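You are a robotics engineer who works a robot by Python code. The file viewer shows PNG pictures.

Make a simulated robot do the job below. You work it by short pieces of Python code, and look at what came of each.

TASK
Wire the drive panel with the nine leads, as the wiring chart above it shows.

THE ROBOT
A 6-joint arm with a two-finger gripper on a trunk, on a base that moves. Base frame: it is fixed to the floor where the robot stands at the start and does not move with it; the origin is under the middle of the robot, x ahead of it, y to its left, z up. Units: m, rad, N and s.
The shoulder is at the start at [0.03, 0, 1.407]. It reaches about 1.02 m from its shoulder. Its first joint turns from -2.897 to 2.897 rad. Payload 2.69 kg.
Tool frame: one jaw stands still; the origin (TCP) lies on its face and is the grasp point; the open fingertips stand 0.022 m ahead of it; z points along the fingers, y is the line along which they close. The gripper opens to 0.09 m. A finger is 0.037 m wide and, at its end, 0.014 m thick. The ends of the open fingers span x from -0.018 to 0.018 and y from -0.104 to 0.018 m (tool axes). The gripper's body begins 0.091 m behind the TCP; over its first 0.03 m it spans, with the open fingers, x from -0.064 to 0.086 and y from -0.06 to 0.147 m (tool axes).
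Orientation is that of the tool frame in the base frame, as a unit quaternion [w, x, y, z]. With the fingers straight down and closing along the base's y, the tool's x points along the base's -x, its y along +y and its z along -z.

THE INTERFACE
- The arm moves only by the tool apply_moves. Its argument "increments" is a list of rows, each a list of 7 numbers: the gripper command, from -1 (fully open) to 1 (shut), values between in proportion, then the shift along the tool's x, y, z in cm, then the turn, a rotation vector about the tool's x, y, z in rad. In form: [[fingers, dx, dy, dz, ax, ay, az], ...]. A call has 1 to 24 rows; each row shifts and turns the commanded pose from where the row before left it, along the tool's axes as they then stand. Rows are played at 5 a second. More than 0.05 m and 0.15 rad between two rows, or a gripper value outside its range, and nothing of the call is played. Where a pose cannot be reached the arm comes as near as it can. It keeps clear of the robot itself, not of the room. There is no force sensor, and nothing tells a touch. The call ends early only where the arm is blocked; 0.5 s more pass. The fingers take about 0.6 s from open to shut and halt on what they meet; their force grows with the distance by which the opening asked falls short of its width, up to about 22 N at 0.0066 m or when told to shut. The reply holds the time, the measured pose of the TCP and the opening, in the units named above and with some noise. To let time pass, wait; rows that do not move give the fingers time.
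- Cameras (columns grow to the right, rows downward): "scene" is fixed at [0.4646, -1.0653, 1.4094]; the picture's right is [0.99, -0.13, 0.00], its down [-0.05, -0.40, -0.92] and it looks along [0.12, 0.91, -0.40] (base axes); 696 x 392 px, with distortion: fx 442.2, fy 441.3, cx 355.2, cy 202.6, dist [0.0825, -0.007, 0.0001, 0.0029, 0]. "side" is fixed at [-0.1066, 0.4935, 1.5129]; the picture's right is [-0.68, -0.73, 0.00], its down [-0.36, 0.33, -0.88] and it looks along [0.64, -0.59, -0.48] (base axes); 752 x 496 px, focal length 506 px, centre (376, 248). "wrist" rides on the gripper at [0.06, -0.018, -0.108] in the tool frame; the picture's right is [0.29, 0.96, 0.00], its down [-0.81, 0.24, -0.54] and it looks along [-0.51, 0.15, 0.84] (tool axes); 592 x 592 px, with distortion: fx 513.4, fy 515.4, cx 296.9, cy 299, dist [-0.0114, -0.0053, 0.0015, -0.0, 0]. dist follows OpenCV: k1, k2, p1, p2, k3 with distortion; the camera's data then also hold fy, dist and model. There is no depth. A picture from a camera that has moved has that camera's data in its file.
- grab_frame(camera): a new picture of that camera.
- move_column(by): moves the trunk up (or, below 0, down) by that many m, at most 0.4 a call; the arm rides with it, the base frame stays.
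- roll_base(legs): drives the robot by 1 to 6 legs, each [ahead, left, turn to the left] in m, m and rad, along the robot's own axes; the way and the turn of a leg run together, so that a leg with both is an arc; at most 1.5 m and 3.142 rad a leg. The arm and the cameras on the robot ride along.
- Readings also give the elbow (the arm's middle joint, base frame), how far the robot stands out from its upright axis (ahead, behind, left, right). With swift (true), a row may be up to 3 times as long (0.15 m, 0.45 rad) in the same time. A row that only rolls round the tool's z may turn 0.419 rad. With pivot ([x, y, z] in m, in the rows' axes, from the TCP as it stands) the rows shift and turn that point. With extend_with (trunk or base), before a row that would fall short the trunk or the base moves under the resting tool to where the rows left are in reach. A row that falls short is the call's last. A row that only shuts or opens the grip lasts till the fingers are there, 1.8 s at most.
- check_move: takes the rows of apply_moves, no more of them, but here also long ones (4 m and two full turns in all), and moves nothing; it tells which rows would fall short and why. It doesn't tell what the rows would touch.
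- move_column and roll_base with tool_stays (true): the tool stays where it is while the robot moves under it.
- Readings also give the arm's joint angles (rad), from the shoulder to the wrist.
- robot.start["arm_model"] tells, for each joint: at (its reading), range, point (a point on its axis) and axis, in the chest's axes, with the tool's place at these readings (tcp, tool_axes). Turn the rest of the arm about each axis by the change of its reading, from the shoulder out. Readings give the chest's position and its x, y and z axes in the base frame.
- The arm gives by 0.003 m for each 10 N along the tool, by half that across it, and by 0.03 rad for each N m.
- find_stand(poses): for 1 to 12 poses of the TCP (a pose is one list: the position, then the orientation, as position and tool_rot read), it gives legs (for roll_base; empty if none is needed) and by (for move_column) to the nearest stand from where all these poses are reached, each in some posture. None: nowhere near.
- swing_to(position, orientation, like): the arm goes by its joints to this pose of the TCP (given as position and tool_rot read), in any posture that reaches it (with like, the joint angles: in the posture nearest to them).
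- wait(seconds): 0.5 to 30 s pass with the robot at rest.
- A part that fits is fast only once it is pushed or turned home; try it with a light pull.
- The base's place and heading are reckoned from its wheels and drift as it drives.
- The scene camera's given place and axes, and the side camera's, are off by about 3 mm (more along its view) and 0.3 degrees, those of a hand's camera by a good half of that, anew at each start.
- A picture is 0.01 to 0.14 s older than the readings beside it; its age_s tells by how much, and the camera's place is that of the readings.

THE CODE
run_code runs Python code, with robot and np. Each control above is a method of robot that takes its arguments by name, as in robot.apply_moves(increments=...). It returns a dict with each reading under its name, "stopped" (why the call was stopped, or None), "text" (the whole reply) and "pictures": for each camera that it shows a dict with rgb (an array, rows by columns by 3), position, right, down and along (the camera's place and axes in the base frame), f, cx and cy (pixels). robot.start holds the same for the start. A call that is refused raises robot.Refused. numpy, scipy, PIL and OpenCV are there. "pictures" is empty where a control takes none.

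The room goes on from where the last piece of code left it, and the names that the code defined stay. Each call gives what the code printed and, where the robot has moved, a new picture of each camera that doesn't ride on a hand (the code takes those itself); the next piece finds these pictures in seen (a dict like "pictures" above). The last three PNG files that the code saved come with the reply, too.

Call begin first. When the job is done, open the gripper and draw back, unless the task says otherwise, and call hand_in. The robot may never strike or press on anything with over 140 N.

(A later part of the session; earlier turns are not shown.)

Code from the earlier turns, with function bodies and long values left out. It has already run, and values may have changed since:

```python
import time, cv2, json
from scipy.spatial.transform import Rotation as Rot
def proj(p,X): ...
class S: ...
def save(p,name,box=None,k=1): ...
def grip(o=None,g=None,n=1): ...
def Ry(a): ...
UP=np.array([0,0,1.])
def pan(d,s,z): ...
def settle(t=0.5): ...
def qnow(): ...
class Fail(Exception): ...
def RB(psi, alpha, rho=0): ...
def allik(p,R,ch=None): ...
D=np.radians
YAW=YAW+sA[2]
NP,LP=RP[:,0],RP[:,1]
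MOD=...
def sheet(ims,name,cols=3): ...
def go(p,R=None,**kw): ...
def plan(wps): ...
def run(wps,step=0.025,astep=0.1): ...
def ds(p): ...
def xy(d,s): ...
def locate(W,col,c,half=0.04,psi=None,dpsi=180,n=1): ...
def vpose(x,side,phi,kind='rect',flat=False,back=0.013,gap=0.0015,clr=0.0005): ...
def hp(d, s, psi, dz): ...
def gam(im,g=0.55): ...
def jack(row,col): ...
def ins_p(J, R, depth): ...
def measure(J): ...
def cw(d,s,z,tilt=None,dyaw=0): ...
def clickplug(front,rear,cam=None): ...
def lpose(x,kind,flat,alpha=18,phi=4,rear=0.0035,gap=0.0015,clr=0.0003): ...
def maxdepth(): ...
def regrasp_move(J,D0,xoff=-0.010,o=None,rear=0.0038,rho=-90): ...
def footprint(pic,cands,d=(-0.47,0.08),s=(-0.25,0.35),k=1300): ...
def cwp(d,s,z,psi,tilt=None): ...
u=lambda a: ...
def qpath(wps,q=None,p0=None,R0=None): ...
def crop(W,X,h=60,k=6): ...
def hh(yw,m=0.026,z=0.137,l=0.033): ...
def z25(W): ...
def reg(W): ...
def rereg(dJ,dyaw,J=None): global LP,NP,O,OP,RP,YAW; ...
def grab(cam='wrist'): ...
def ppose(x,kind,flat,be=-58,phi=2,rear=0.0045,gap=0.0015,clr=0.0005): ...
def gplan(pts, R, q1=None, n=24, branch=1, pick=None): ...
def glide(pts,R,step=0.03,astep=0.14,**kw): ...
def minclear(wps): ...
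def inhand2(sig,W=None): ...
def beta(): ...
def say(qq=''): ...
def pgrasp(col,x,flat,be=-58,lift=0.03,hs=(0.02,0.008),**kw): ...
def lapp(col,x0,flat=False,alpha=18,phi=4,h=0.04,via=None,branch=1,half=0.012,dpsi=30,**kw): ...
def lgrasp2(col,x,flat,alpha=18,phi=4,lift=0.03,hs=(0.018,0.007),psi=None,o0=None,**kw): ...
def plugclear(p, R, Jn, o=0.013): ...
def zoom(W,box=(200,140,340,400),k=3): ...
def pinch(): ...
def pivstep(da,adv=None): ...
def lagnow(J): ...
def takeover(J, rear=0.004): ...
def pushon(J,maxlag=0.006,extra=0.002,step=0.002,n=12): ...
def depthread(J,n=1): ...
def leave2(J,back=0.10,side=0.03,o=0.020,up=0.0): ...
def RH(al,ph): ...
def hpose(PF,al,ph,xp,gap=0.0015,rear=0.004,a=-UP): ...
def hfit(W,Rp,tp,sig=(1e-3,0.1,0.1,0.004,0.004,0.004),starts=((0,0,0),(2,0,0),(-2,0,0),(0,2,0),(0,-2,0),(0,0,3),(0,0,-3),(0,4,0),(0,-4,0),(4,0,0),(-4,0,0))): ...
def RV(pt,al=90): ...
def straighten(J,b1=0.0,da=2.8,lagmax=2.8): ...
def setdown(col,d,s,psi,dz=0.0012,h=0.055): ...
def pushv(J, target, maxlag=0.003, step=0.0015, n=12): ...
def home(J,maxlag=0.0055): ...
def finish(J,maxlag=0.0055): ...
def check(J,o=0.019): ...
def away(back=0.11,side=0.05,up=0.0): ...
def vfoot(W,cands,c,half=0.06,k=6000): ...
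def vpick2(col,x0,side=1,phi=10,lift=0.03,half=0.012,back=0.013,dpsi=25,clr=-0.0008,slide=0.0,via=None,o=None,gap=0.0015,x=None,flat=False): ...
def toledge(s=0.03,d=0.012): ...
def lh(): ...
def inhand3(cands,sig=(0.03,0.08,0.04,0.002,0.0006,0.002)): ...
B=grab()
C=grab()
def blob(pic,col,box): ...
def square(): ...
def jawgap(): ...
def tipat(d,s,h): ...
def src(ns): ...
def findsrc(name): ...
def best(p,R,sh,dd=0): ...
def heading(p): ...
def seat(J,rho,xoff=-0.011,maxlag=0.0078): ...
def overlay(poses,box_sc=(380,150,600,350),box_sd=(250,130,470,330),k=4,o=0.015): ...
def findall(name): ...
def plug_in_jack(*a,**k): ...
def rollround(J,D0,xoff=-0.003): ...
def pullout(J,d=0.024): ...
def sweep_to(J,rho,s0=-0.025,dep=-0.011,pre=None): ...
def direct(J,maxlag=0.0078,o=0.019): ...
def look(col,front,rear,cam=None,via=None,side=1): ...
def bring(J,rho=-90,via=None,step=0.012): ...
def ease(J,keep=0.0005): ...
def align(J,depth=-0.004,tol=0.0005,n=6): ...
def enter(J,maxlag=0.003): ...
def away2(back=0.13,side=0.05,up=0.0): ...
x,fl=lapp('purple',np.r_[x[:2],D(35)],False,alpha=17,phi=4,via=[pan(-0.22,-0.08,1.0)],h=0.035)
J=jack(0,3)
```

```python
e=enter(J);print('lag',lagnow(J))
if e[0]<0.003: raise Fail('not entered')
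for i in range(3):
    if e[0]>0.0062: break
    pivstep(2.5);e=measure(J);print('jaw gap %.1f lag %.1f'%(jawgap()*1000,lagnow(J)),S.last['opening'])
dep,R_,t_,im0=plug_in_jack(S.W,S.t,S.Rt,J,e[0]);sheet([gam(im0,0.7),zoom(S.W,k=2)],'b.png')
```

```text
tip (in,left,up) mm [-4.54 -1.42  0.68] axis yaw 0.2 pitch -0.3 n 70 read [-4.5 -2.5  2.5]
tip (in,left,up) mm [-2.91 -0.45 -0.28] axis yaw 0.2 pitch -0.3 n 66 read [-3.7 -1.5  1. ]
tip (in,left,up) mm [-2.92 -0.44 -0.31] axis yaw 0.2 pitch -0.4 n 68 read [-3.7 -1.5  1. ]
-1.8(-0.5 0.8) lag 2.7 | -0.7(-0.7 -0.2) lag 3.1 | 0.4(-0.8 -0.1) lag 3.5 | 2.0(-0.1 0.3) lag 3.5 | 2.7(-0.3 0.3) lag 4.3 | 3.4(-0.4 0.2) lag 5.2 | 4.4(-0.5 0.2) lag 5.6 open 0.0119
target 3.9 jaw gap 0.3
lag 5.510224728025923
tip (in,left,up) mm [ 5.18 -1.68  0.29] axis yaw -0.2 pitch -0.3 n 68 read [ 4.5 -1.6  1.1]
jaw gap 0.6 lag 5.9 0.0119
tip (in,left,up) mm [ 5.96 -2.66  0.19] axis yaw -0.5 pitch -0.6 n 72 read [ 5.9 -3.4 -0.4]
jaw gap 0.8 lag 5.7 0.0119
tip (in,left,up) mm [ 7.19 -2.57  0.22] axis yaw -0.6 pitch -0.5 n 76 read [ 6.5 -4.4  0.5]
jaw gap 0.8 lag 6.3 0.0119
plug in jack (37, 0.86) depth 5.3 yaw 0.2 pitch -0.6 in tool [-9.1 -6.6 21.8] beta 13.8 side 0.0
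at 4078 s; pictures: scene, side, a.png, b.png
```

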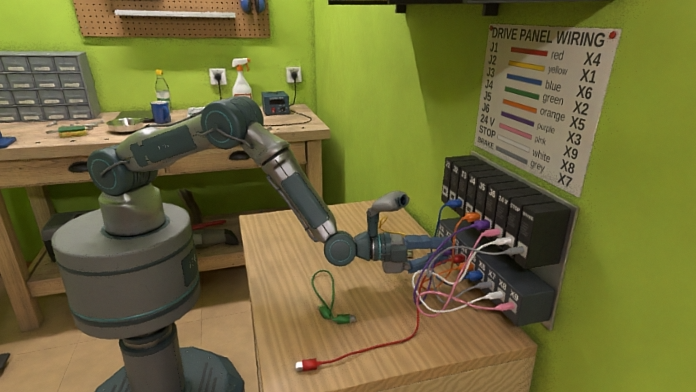

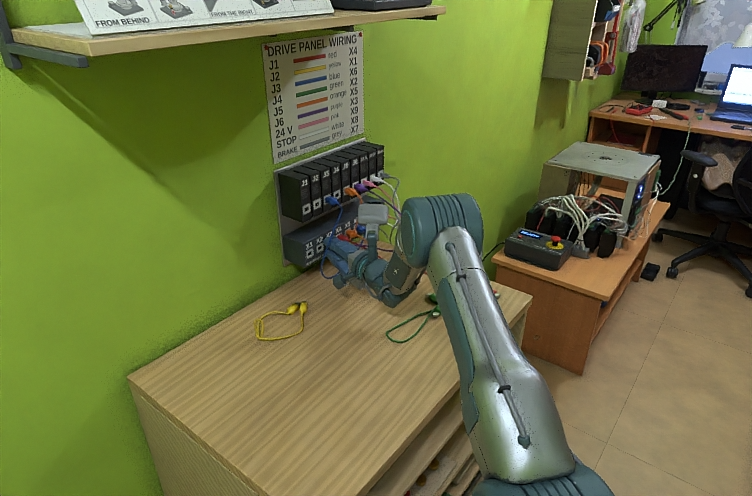

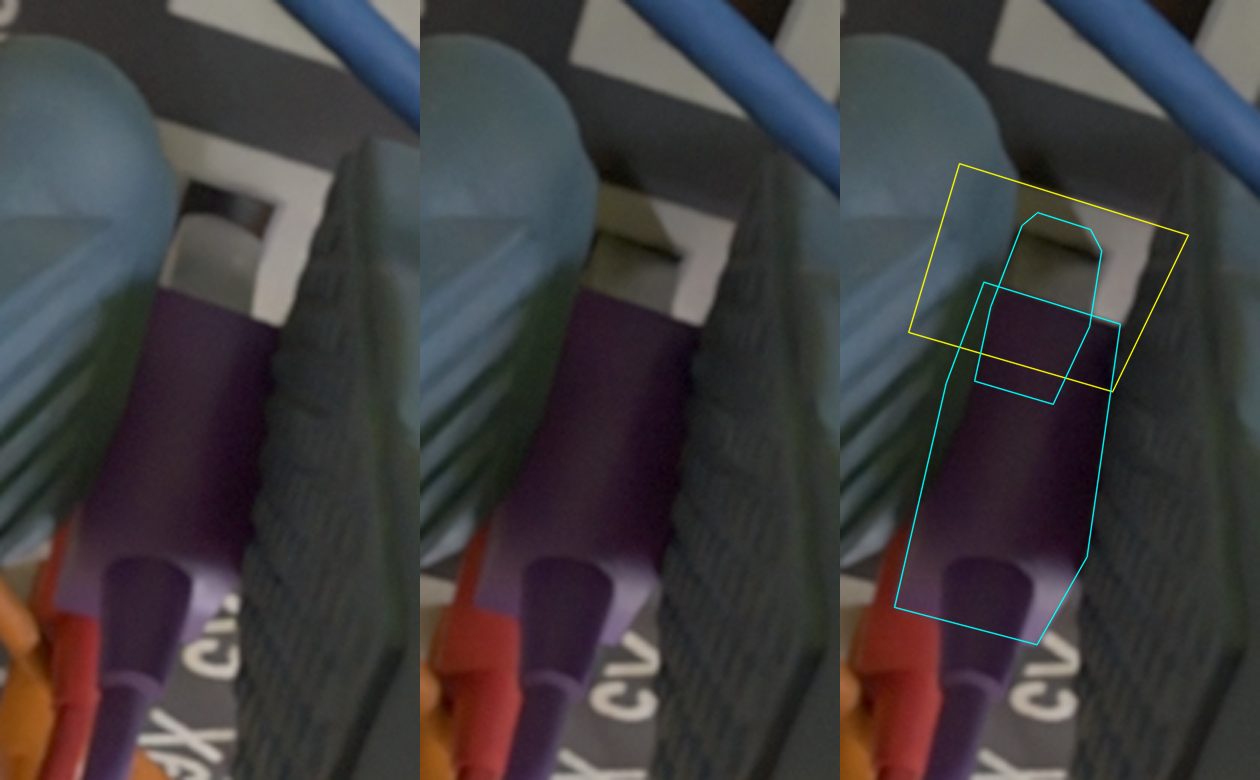

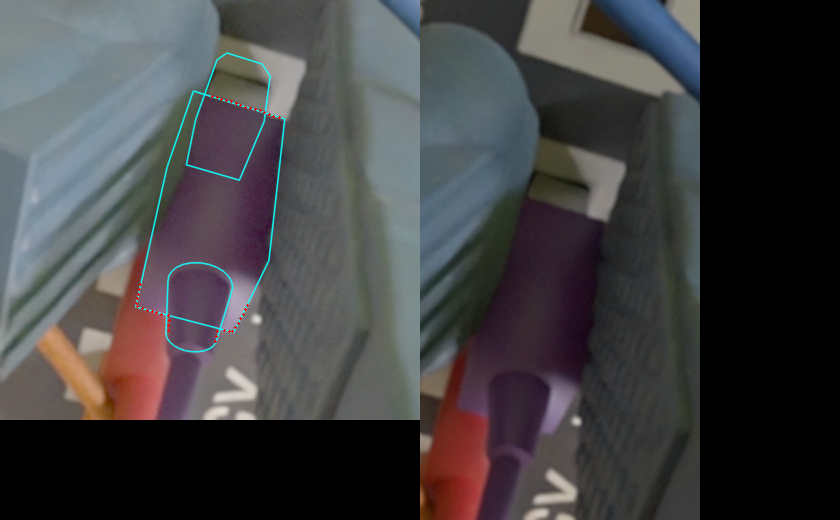

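```python
ease(J,0.0012);go(S.cp-NP*0.002,step=0.002);e=measure(J)
regrasp_move(J,0.0055,xoff=-0.008,rho=-90,o=0.0175);dep,R_,t_,im0=plug_in_jack(S.W,S.t,S.Rt,J,0.006)
sheet([gam(im0,0.7),gam(S.W['rgb'],0.7)],'a.png')
```

```text
side load [0.  7.1 2.2]
tip (in,left,up) mm [ 8.18 -2.95  0.17] axis yaw 0.4 pitch -0.1 n 75 read [ 6.8 -3.6  0.3]
tip (in,left,up) mm [ 3.72 -2.91 -1.34] axis yaw -0.4 pitch -0.5 n 101 read [ 3.2 -4.  -0.2]
tip (in,left,up) mm [ 4.92 -0.49  0.63] axis yaw -0.4 pitch -0.5 n 105 read [ 3.3 -1.1  0.1]
plug in jack (101, 0.91) depth 6.2 yaw 5.5 pitch 4.3 in tool [-8.6 -8.5 26.5] beta 5.9 side 4.8
at 4083 s; pictures: scene, side, a.png
```

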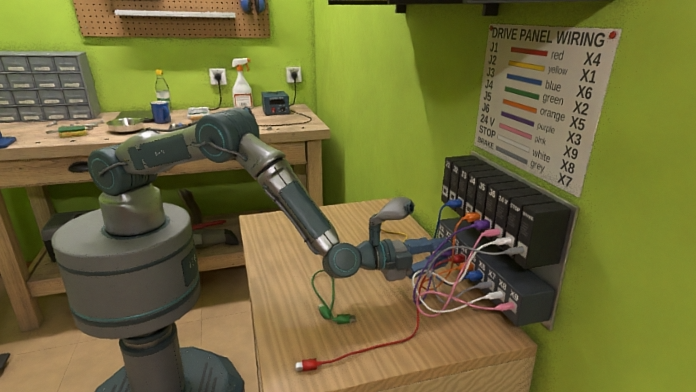

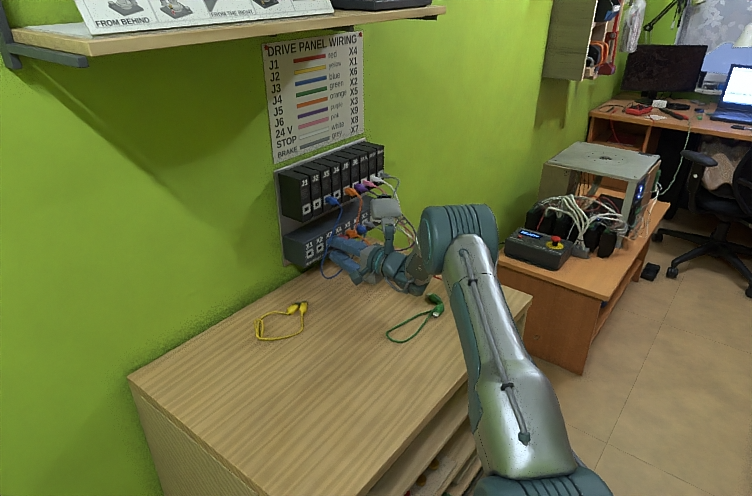

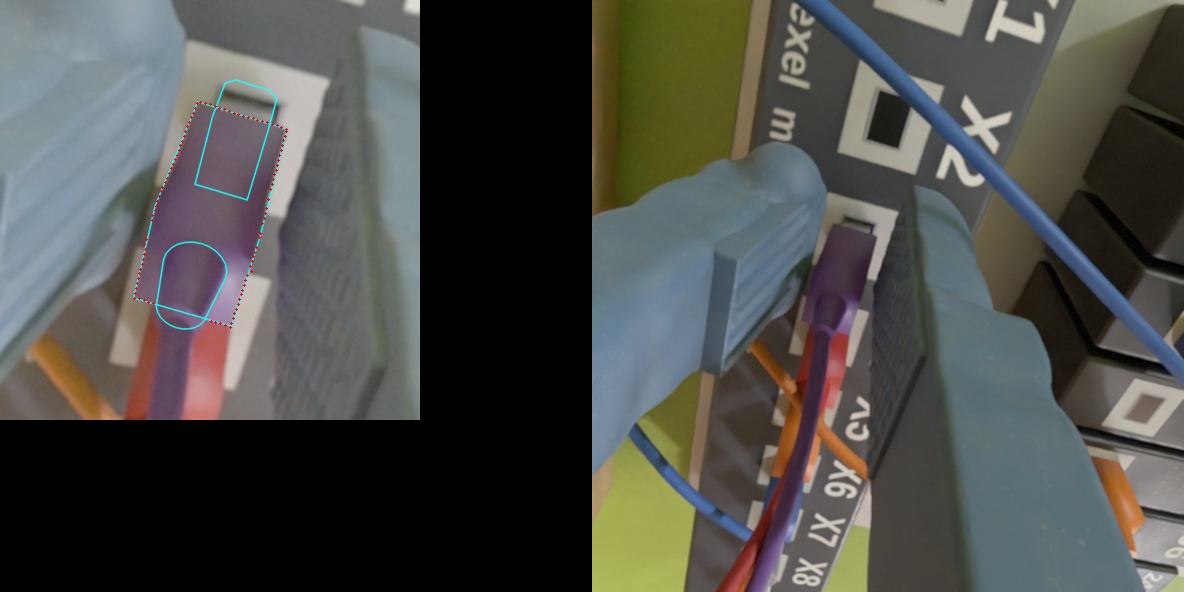

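```python
def takeover2(J,rear=0.004):
    R_,t_=S.pj;th=S.Rt.T@(t_-S.t);a=S.Rt.T@R_[:,0];L=MOD[S.kind]['L']
    dz=(th-a*(L-rear))[2]-0.003;dy=(S.Rt.T@(J-S.t))[1]-S.th[1]
    print('dz %.1f dy %.1f'%(dz*1000,dy*1000));go(S.cp+S.cR[:,2]*dz+S.cR[:,1]*np.clip(dy,-0.001,0.001),step=0.002);settle();th[2]-=dz
    o=grip(g=1,n=2);b=np.arctan2(a[0],a[2])
    if o<0.0085: raise Fail('not on the body')
    S.Rh=Ry(b-D(beta()))@S.Rh;S.th=np.r_[th[0],S.th[1],th[2]]
    if abs(np.degrees(b))>1.5:
        Q=Rot.from_rotvec(S.cR[:,1]*-b*0.85).as_matrix();c=J+(S.cp-S.t)+NP*0.003
        go(c+Q@(S.cp-c),Q@S.cR,step=0.002,astep=0.02);settle()
    print('opening',o,'beta %.1f maxdepth %.1f'%(beta(),maxdepth()*1000));ease(J,0.0015)
takeover2(J,rear=0.0034);home(J,0.008);dep=check(J);sheet([gam(S.im,0.7),gam(S.W['rgb'],0.7)],'a.png')
```

```text
dz 1.1 dy -1.4
opening 0.0122 beta 5.9 maxdepth 13.6
side load [0.  4.  2.6]
tip (in,left,up) mm [ 7.01 -0.47  0.09] axis yaw 0.9 pitch -0.3 n 87 read [ 5.  -2.6  0.4]
7.2(-0.6 0.0) lag 6.0 | 8.2(-0.7 0.0) lag 6.4 | 9.2(-0.7 -0.0) lag 6.6 | 12.1(-0.7 -0.1) lag 5.5 | 13.3(-0.7 -0.1) lag 6.2 | 13.4(-0.7 -0.1) lag 8.1 open 0.0115
jaw 0.5
plug in jack (25, 1.0) depth 11.8 yaw 1.0 pitch -0.7 in tool [-7.8 -6.1 23.8] beta 6.3 side -0.2
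plug in jack (81, 0.88) depth 12.5 yaw 0.3 pitch 1.7 in tool [-5.8 -7.5 30.6] beta 5.6 side 1.9
at 4098 s; pictures: scene, side, a.png
```

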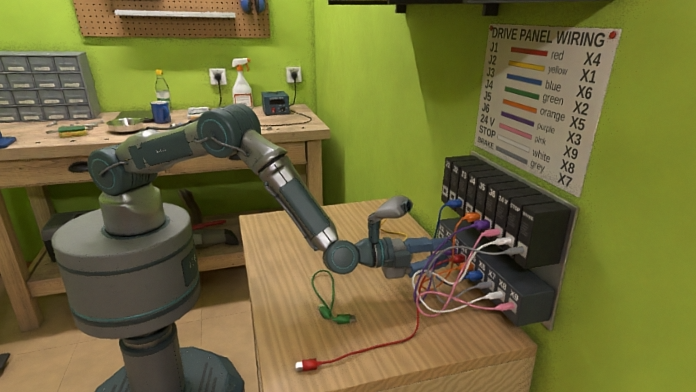

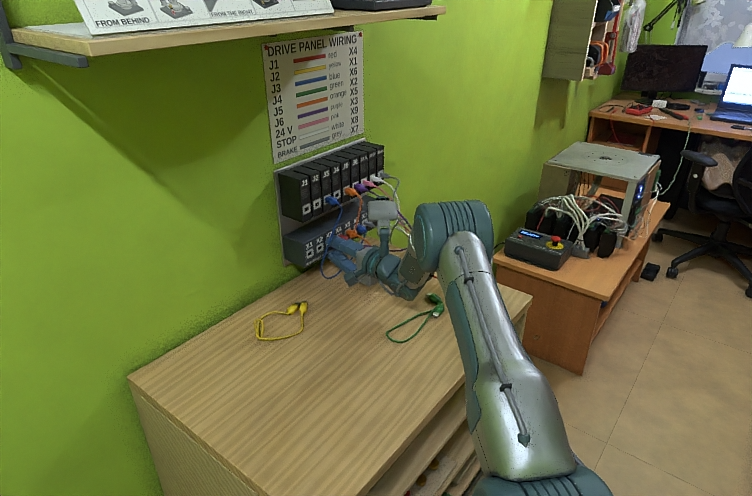

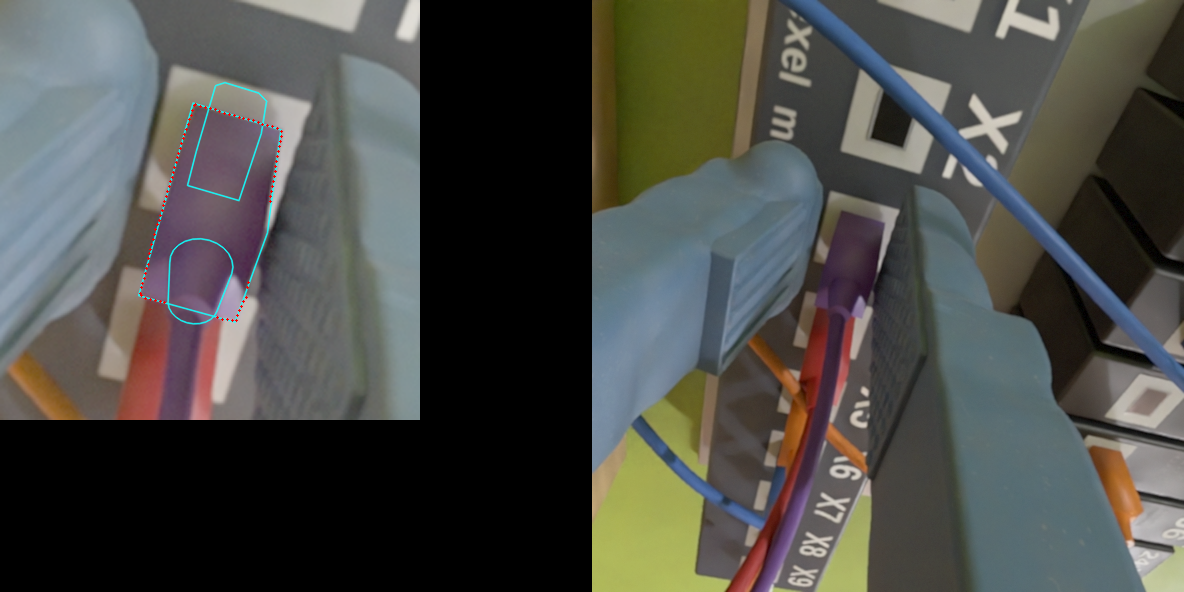

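```python
away2(0.12,0.05,0.04);grip(0.06);go(pan(-0.20,0.0,1.0),RB(YAW+D(5),D(10),D(-10)),step=0.025);settle();A=grab()
glide([pan(-0.26,0.0,1.02),pan(-0.30,0.09,0.93)],RB(D(100),D(88),0)); settle(); W=grab(); print(qnow().round(2))
sheet([cv2.resize(A['rgb'],None,fx=1.5,fy=1.5),cv2.resize(W['rgb'],None,fx=1.5,fy=1.5)],'a.png')
```

```text
[0.68 0.78 0.   1.15 0.02 1.24 0.72]
at 4112 s; pictures: scene, side, a.png
```

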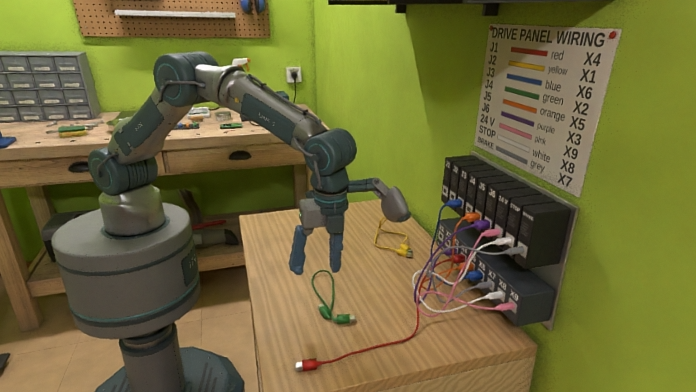

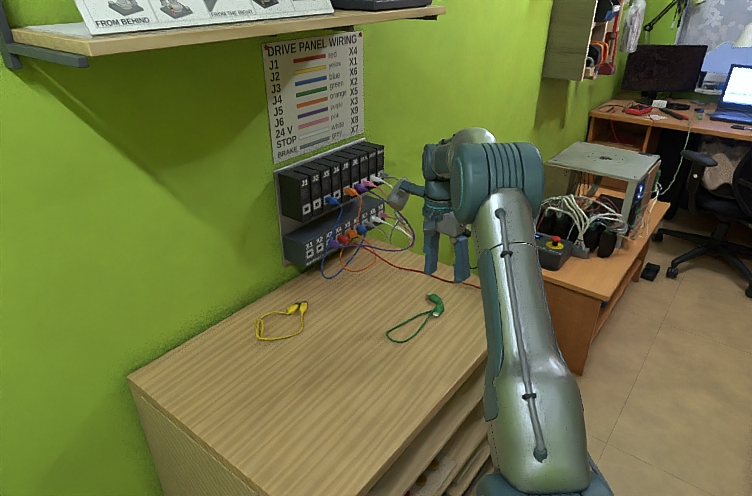

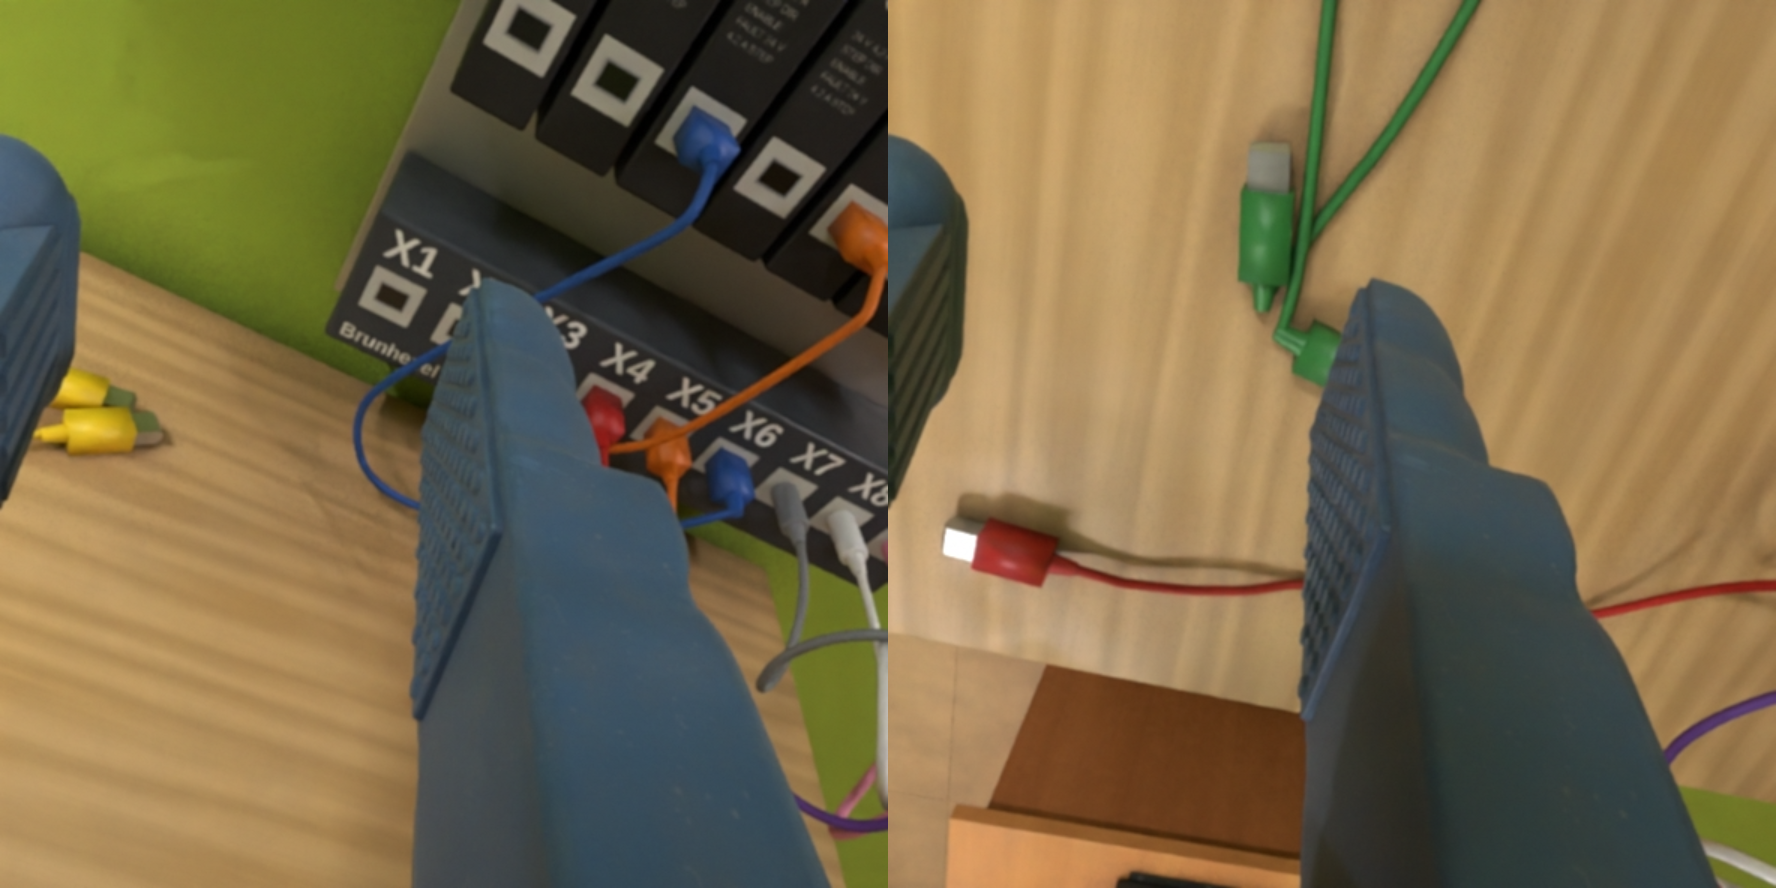

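```python
go(pan(-0.26,0.12,0.92),RB(D(60),D(88),0),step=0.02);settle();W=grab();sc=grab('scene')
x0=np.r_[xy(-0.277,0.135),D(0)];xg,fl,im=locate(W,'green',x0[:2]-0.013*u(x0[2]),0.012,x0[2],35)[0]
for sd_ in(1,-1):
    pg,Rg=vpose(xg,sd_,9,'rect',True,back=0.008);print([q.round(2) for q in allik(pg,Rg) if q[5]>0])
sheet([im]+[vfoot(W,[(*vpose(xg,sd_,9,'rect',True,back=0.008),0.022)],ds(xg),0.05,k=5000) for sd_ in(1,-1)],'a.png')
```

```text
green score 1.17 ds [-0.2736  0.1359] psi -2.7 flat [(77, 0.71), (93, 0.82)]
[array([ 0.66,  0.96,  0.  ,  1.11, -0.15,  0.98,  2.62])]
[array([ 0.73,  1.08,  0.  ,  0.88,  0.13,  1.28, -0.72])]
at 4114 s; pictures: scene, side, a.png
```

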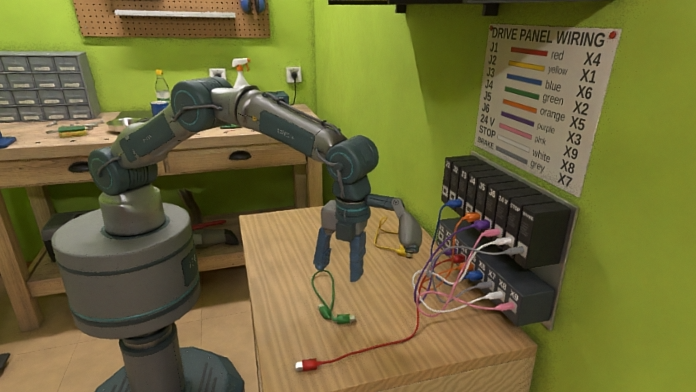

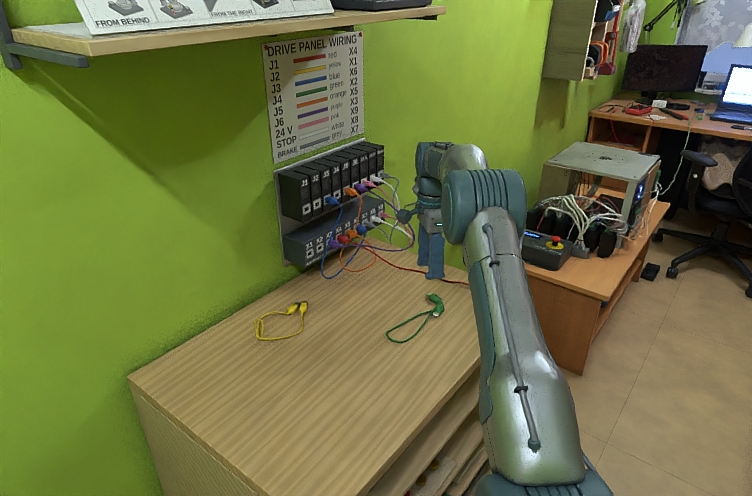

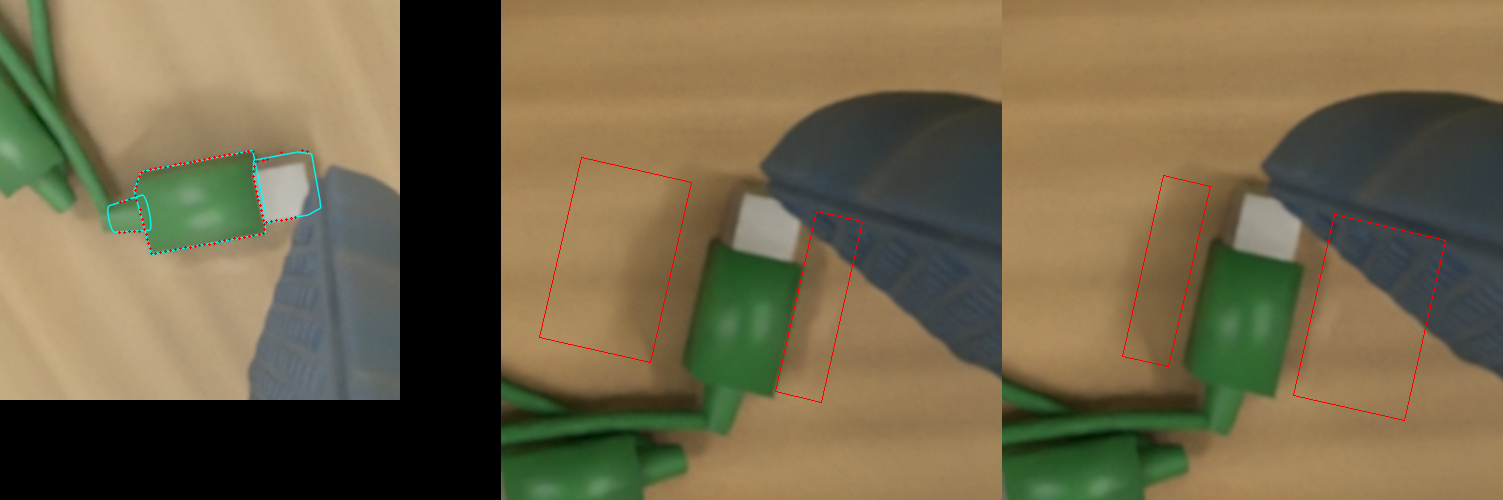

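```python
vpick2('green',xg,side=1,phi=9,back=0.008,clr=0.0003,half=0.008,dpsi=15)
wps=[cw(-0.29,0.10,0.92,0,0),cw(-0.31,0.05,1.04,8,0),cw(-0.32,0.04,1.16,22,0),cw(-0.33,0.04,1.26,35,0),cw(-0.32,0.0,1.32,42,0),cw(-0.27,-0.22,1.32,40,0)];qpath(wps);print(minclear(wps))
if all(plan(wps)[:1]): run(wps,step=0.012,astep=0.08);robot.wait(seconds=3);settle();print(S.last['opening']);save(grab(),'b.png')
```

```text
green score 1.18 ds [-0.2742  0.1358] psi -2.7 flat [(65, 0.41), (115, 0.71)]
descend [-1.6  1.8  0.1]
opening 0.0134 0.0134 q [ 0.66  0.92  0.    1.12 -0.15  1.02  2.62]
True [-0.29  0.1   0.92] [ 0.63  0.76  0.    1.23 -0.15  1.06  2.61] elbow [-0.53 -0.19  1.27] wrist [-0.28  0.06  1.16]
True [-0.31  0.05  1.04] [ 0.59  0.46  0.    1.44 -0.16  1.02  2.62] elbow [-0.59 -0.26  1.35] wrist [-0.33 -0.01  1.27]
True [-0.32  0.04  1.16] [ 0.59  0.25  0.    1.48 -0.18  0.95  2.65] elbow [-0.65 -0.32  1.39] wrist [-0.37 -0.06  1.37]
True [-0.33  0.04  1.26] [ 0.59  0.12  0.    1.46 -0.21  0.87  2.67] elbow [-0.68 -0.35  1.4 ] wrist [-0.41 -0.09  1.44]
True [-0.32  0.    1.32] [ 0.53  0.03  0.    1.46 -0.23  0.84  2.69] elbow [-0.71 -0.38  1.41] wrist [-0.43 -0.14  1.48]
True [-0.27 -0.22  1.32] [ 0.13 -0.15  0.    1.63 -0.23  0.89  2.69] elbow [-0.77 -0.42  1.41] wrist [-0.42 -0.31  1.49]
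(np.float64(0.076), 'shelf')
0.0134
at 4151 s; pictures: scene, side, a.png, b.png
```

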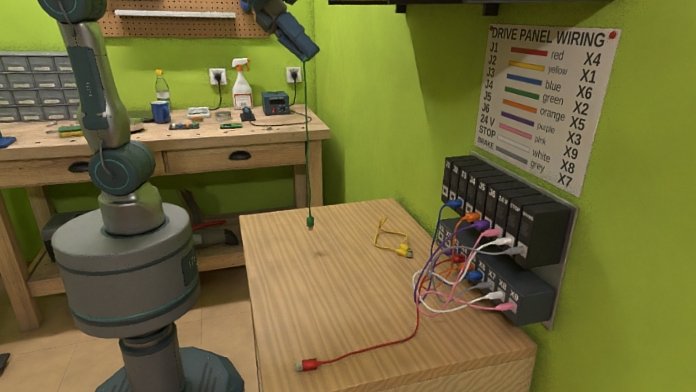

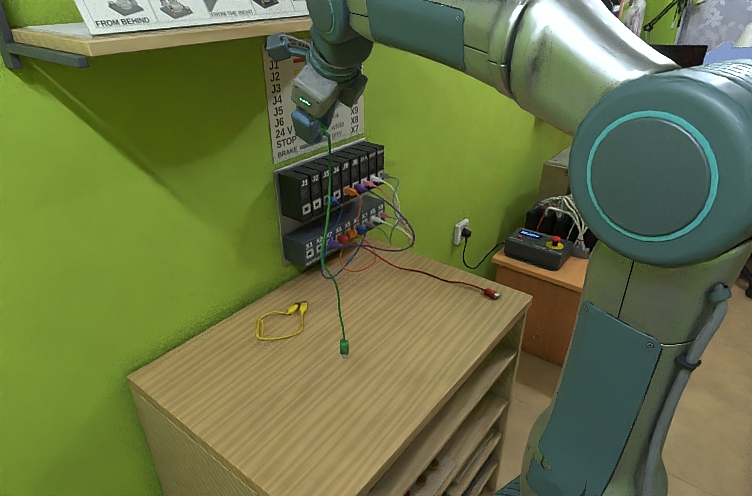

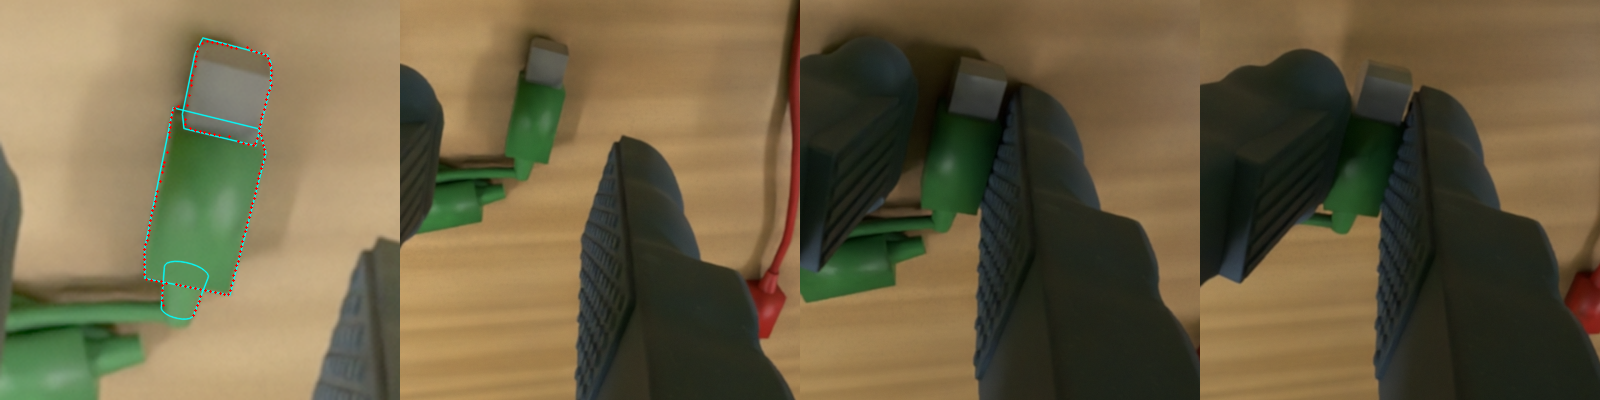

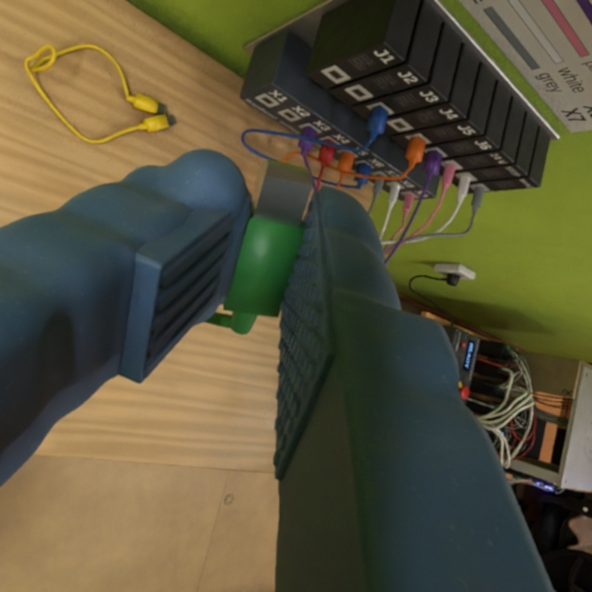

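```python
wps=[cw(-0.245,-0.28,1.31,42,0),cw(-0.24,-0.275,1.26,40,0),cw(-0.23,-0.24,1.19,32,3),cw(-0.20,-0.15,1.08,18,8),cwp(-0.15,-0.07,0.95,28,3),hp(-0.115,-0.04,28,0.04)]
qpath(wps);print(minclear(wps));run(wps,step=0.011,astep=0.07);settle();print(S.last['opening'])
x,fl=setdown('green',-0.105,-0.035,28,dz=0.0008)
fpim=footprint(grab('scene'),[lpose(x,'rect',fl,17,4)],d=(-0.42,0.02),s=(-0.42,0.28))
sheet([fpim,S.W['rgb']],'a.png',cols=2)
```

```text
True [-0.245 -0.28   1.31 ] [ 0.01 -0.15  0.    1.68 -0.24  0.81  2.71] elbow [-0.77 -0.42  1.42] wrist [-0.41 -0.35  1.47]
True [-0.24  -0.275  1.26 ] [ 0.02 -0.13  0.    1.78 -0.26  0.72  2.74] elbow [-0.76 -0.42  1.42] wrist [-0.4  -0.35  1.43]
True [-0.23 -0.24  1.19] [ 0.09 -0.02  0.    1.8  -0.23  0.72  2.66] elbow [-0.72 -0.41  1.41] wrist [-0.36 -0.31  1.38]
True [-0.2  -0.15  1.08] [ 0.23  0.28  0.    1.65 -0.18  0.81  2.51] elbow [-0.61 -0.36  1.39] wrist [-0.28 -0.22  1.3 ]
True [-0.15 -0.07  0.95] [ 0.31  0.7   0.    1.26 -0.13  1.01  2.41] elbow [-0.49 -0.28  1.29] wrist [-0.17 -0.11  1.18]
True [-0.119 -0.034  0.863] [ 0.34  0.94  0.    1.05 -0.12  1.04  2.38] elbow [-0.44 -0.24  1.21] wrist [-0.13 -0.07  1.1 ]
(np.float64(0.041), 'table')
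0.0134
green score 1.11 ds [-0.0916 -0.0234] psi 1.2 flat [(37, 0.23), (38, 0.23)]
at 4172 s; pictures: scene, side, a.png
```

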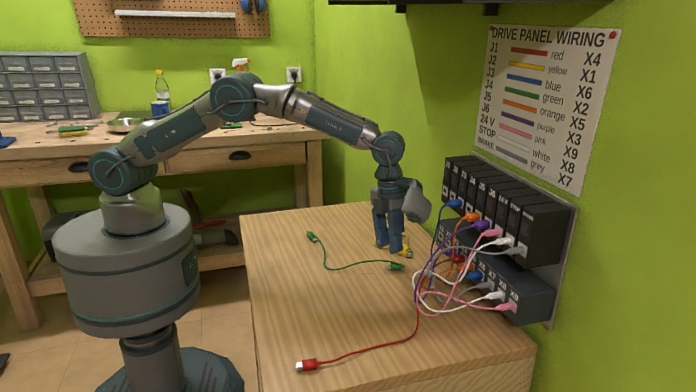

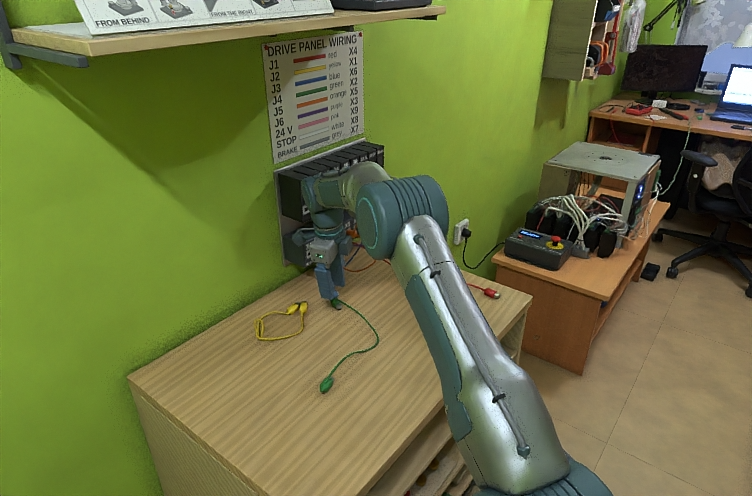

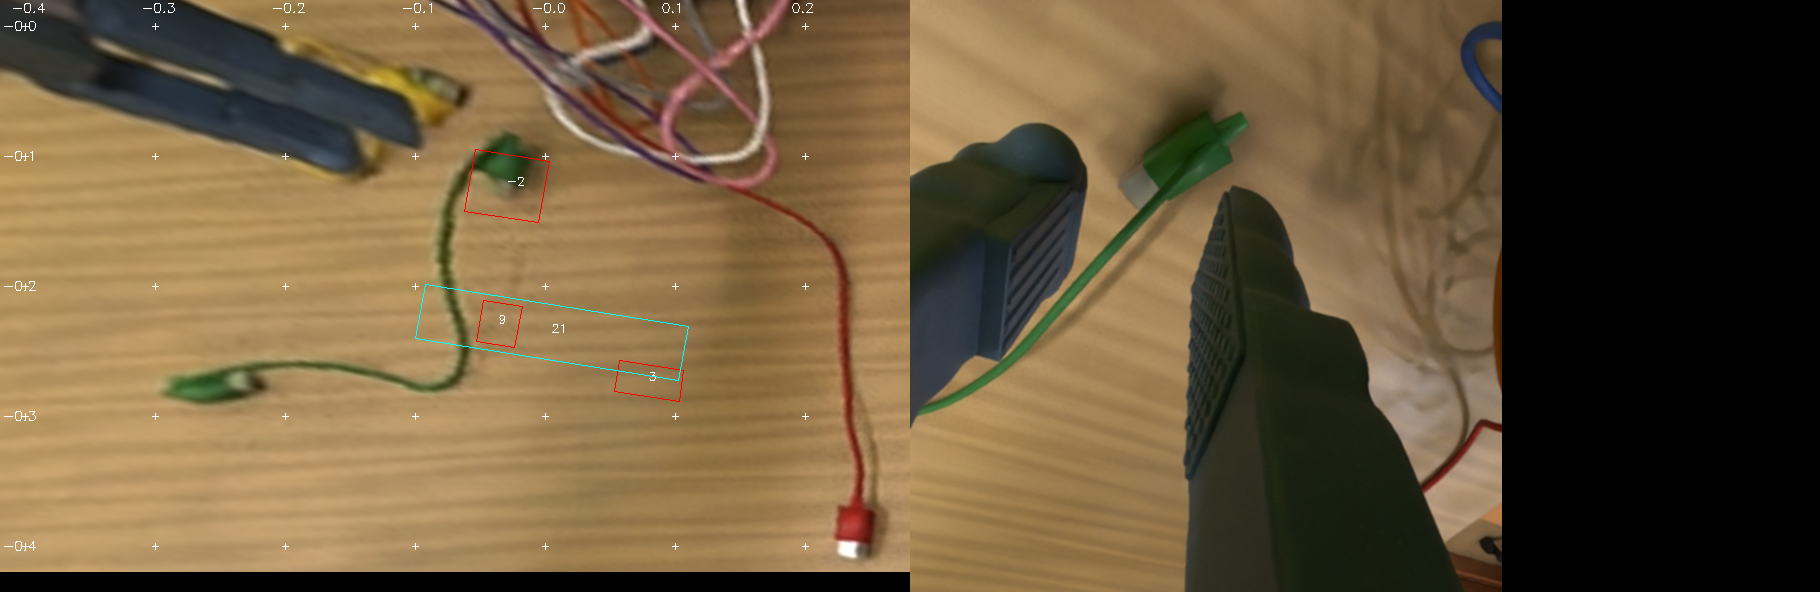

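```python
A=grab();x1=clickplug((250,182),(313,135),A)
glide([pan(-0.14,-0.05,0.93),pan(-0.13,-0.07,0.88)],RB(D(110),D(80),0));settle();B=grab();grip(0.06)
go(pan(-0.26,-0.25,0.89),RB(D(100),D(88),0),step=0.025);settle();C=grab()
def crop(W,X,h=75,k=4):
    uv=proj(W,X).astype(int);im=np.pad(gam(W['rgb'],0.7),((h,h),(h,h),(0,0)));return cv2.resize(im[uv[1]:uv[1]+2*h,uv[0]:uv[0]+2*h],None,fx=k,fy=k,interpolation=cv2.INTER_CUBIC)
sheet([crop(A,pan(-0.105,-0.025,0.807)),crop(B,pan(-0.105,-0.025,0.807)),crop(C,pan(-0.275,-0.26,0.807))],'a.png')
```

```text
[-0.116 -0.03 ] 170.0
would hit upper -4.9
Traceback (most recent call last):
  File "code462", line 2, in <module>
    glide([pan(-0.14,-0.05,0.93),pan(-0.13,-0.07,0.88)],RB(D(110),D(80),0));settle();B=grab();grip(0.06)
    ~~~~~^^^^^^^^^^^^^^^^^^^^^^^^^^^^^^^^^^^^^^^^^^^^^^^^^^^^^^^^^^^^^^^^^^
  File "code264", line 17, in glide
    if not ok: raise Fail('glide not ok %s'%q.round(2))
               ^^^^^^^^^^^^^^^^^^^^^^^^^^^^^^^^^^^^^^^^
Fail: glide not ok [0.37 0.92 0.   0.93 0.05 1.34 1.33]
at 4172 s; pictures: none, as the robot has not moved
```

```python
def crop(W,X,h=75,k=4):
    uv=proj(W,X).astype(int);im=np.pad(gam(W['rgb'],0.7),((h,h),(h,h),(0,0)));return cv2.resize(im[uv[1]:uv[1]+2*h,uv[0]:uv[0]+2*h],None,fx=k,fy=k,interpolation=cv2.INTER_CUBIC)
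grip(0.06);go(pan(-0.16,-0.04,0.885),step=0.02);glide([pan(-0.17,-0.06,0.885),pan(-0.13,-0.06,0.875)],RB(D(170),D(85),0));settle();B=grab()
go(pan(-0.19,-0.12,0.90),step=0.02);glide([pan(-0.25,-0.25,0.89)],RB(D(100),D(88),0));settle();C=grab()
sheet([crop(A,pan(-0.105,-0.025,0.807)),crop(B,pan(-0.105,-0.025,0.807)),crop(C,pan(-0.275,-0.26,0.807))],'a.png')
```

```text
at 4188 s; pictures: scene, side, a.png
```

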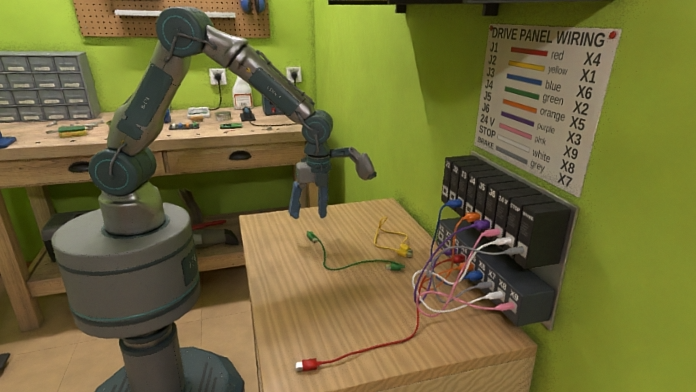

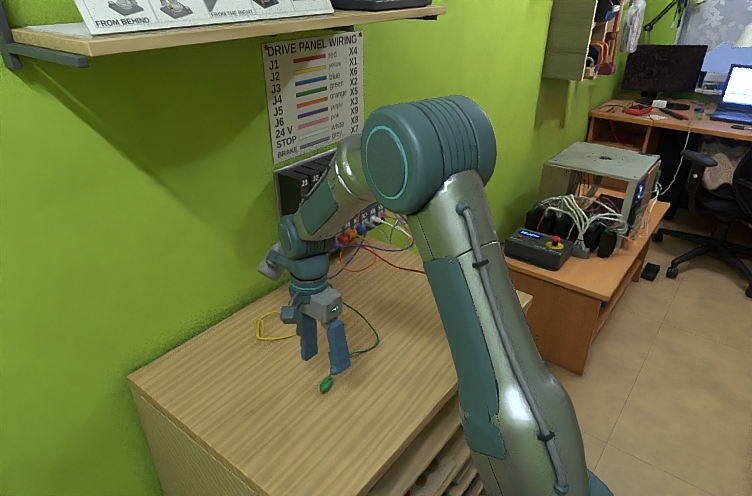

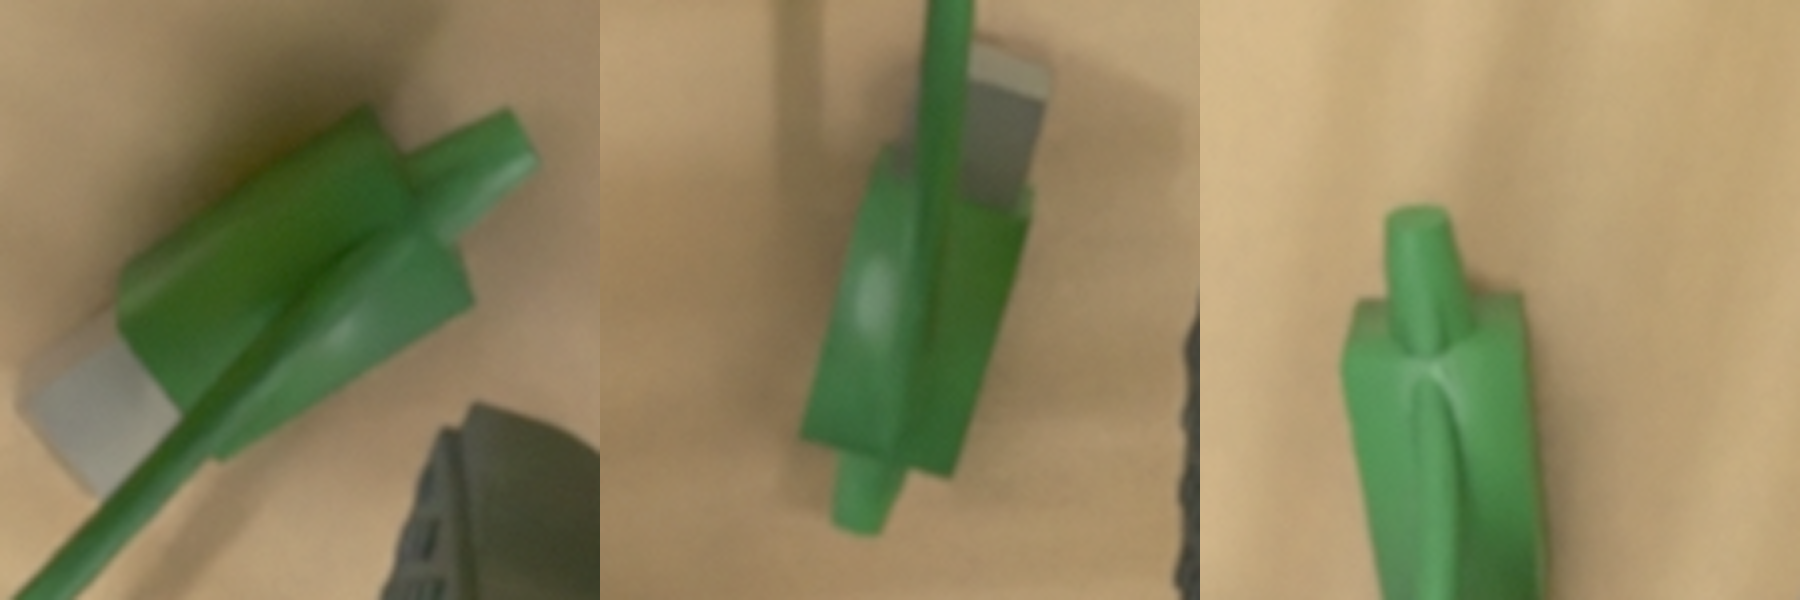

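```python
go(pan(-0.24,-0.10,0.92),step=0.02);settle();C=grab();sc=grab('scene')
sheet([gam(A['rgb'],0.8),gam(B['rgb'],0.8),gam(C['rgb'],0.8)],'a.png');save(sc,'b.png',box=(290,215,430,295),k=8)
```

```text
at 4190 s; pictures: scene, side, a.png, b.png
```

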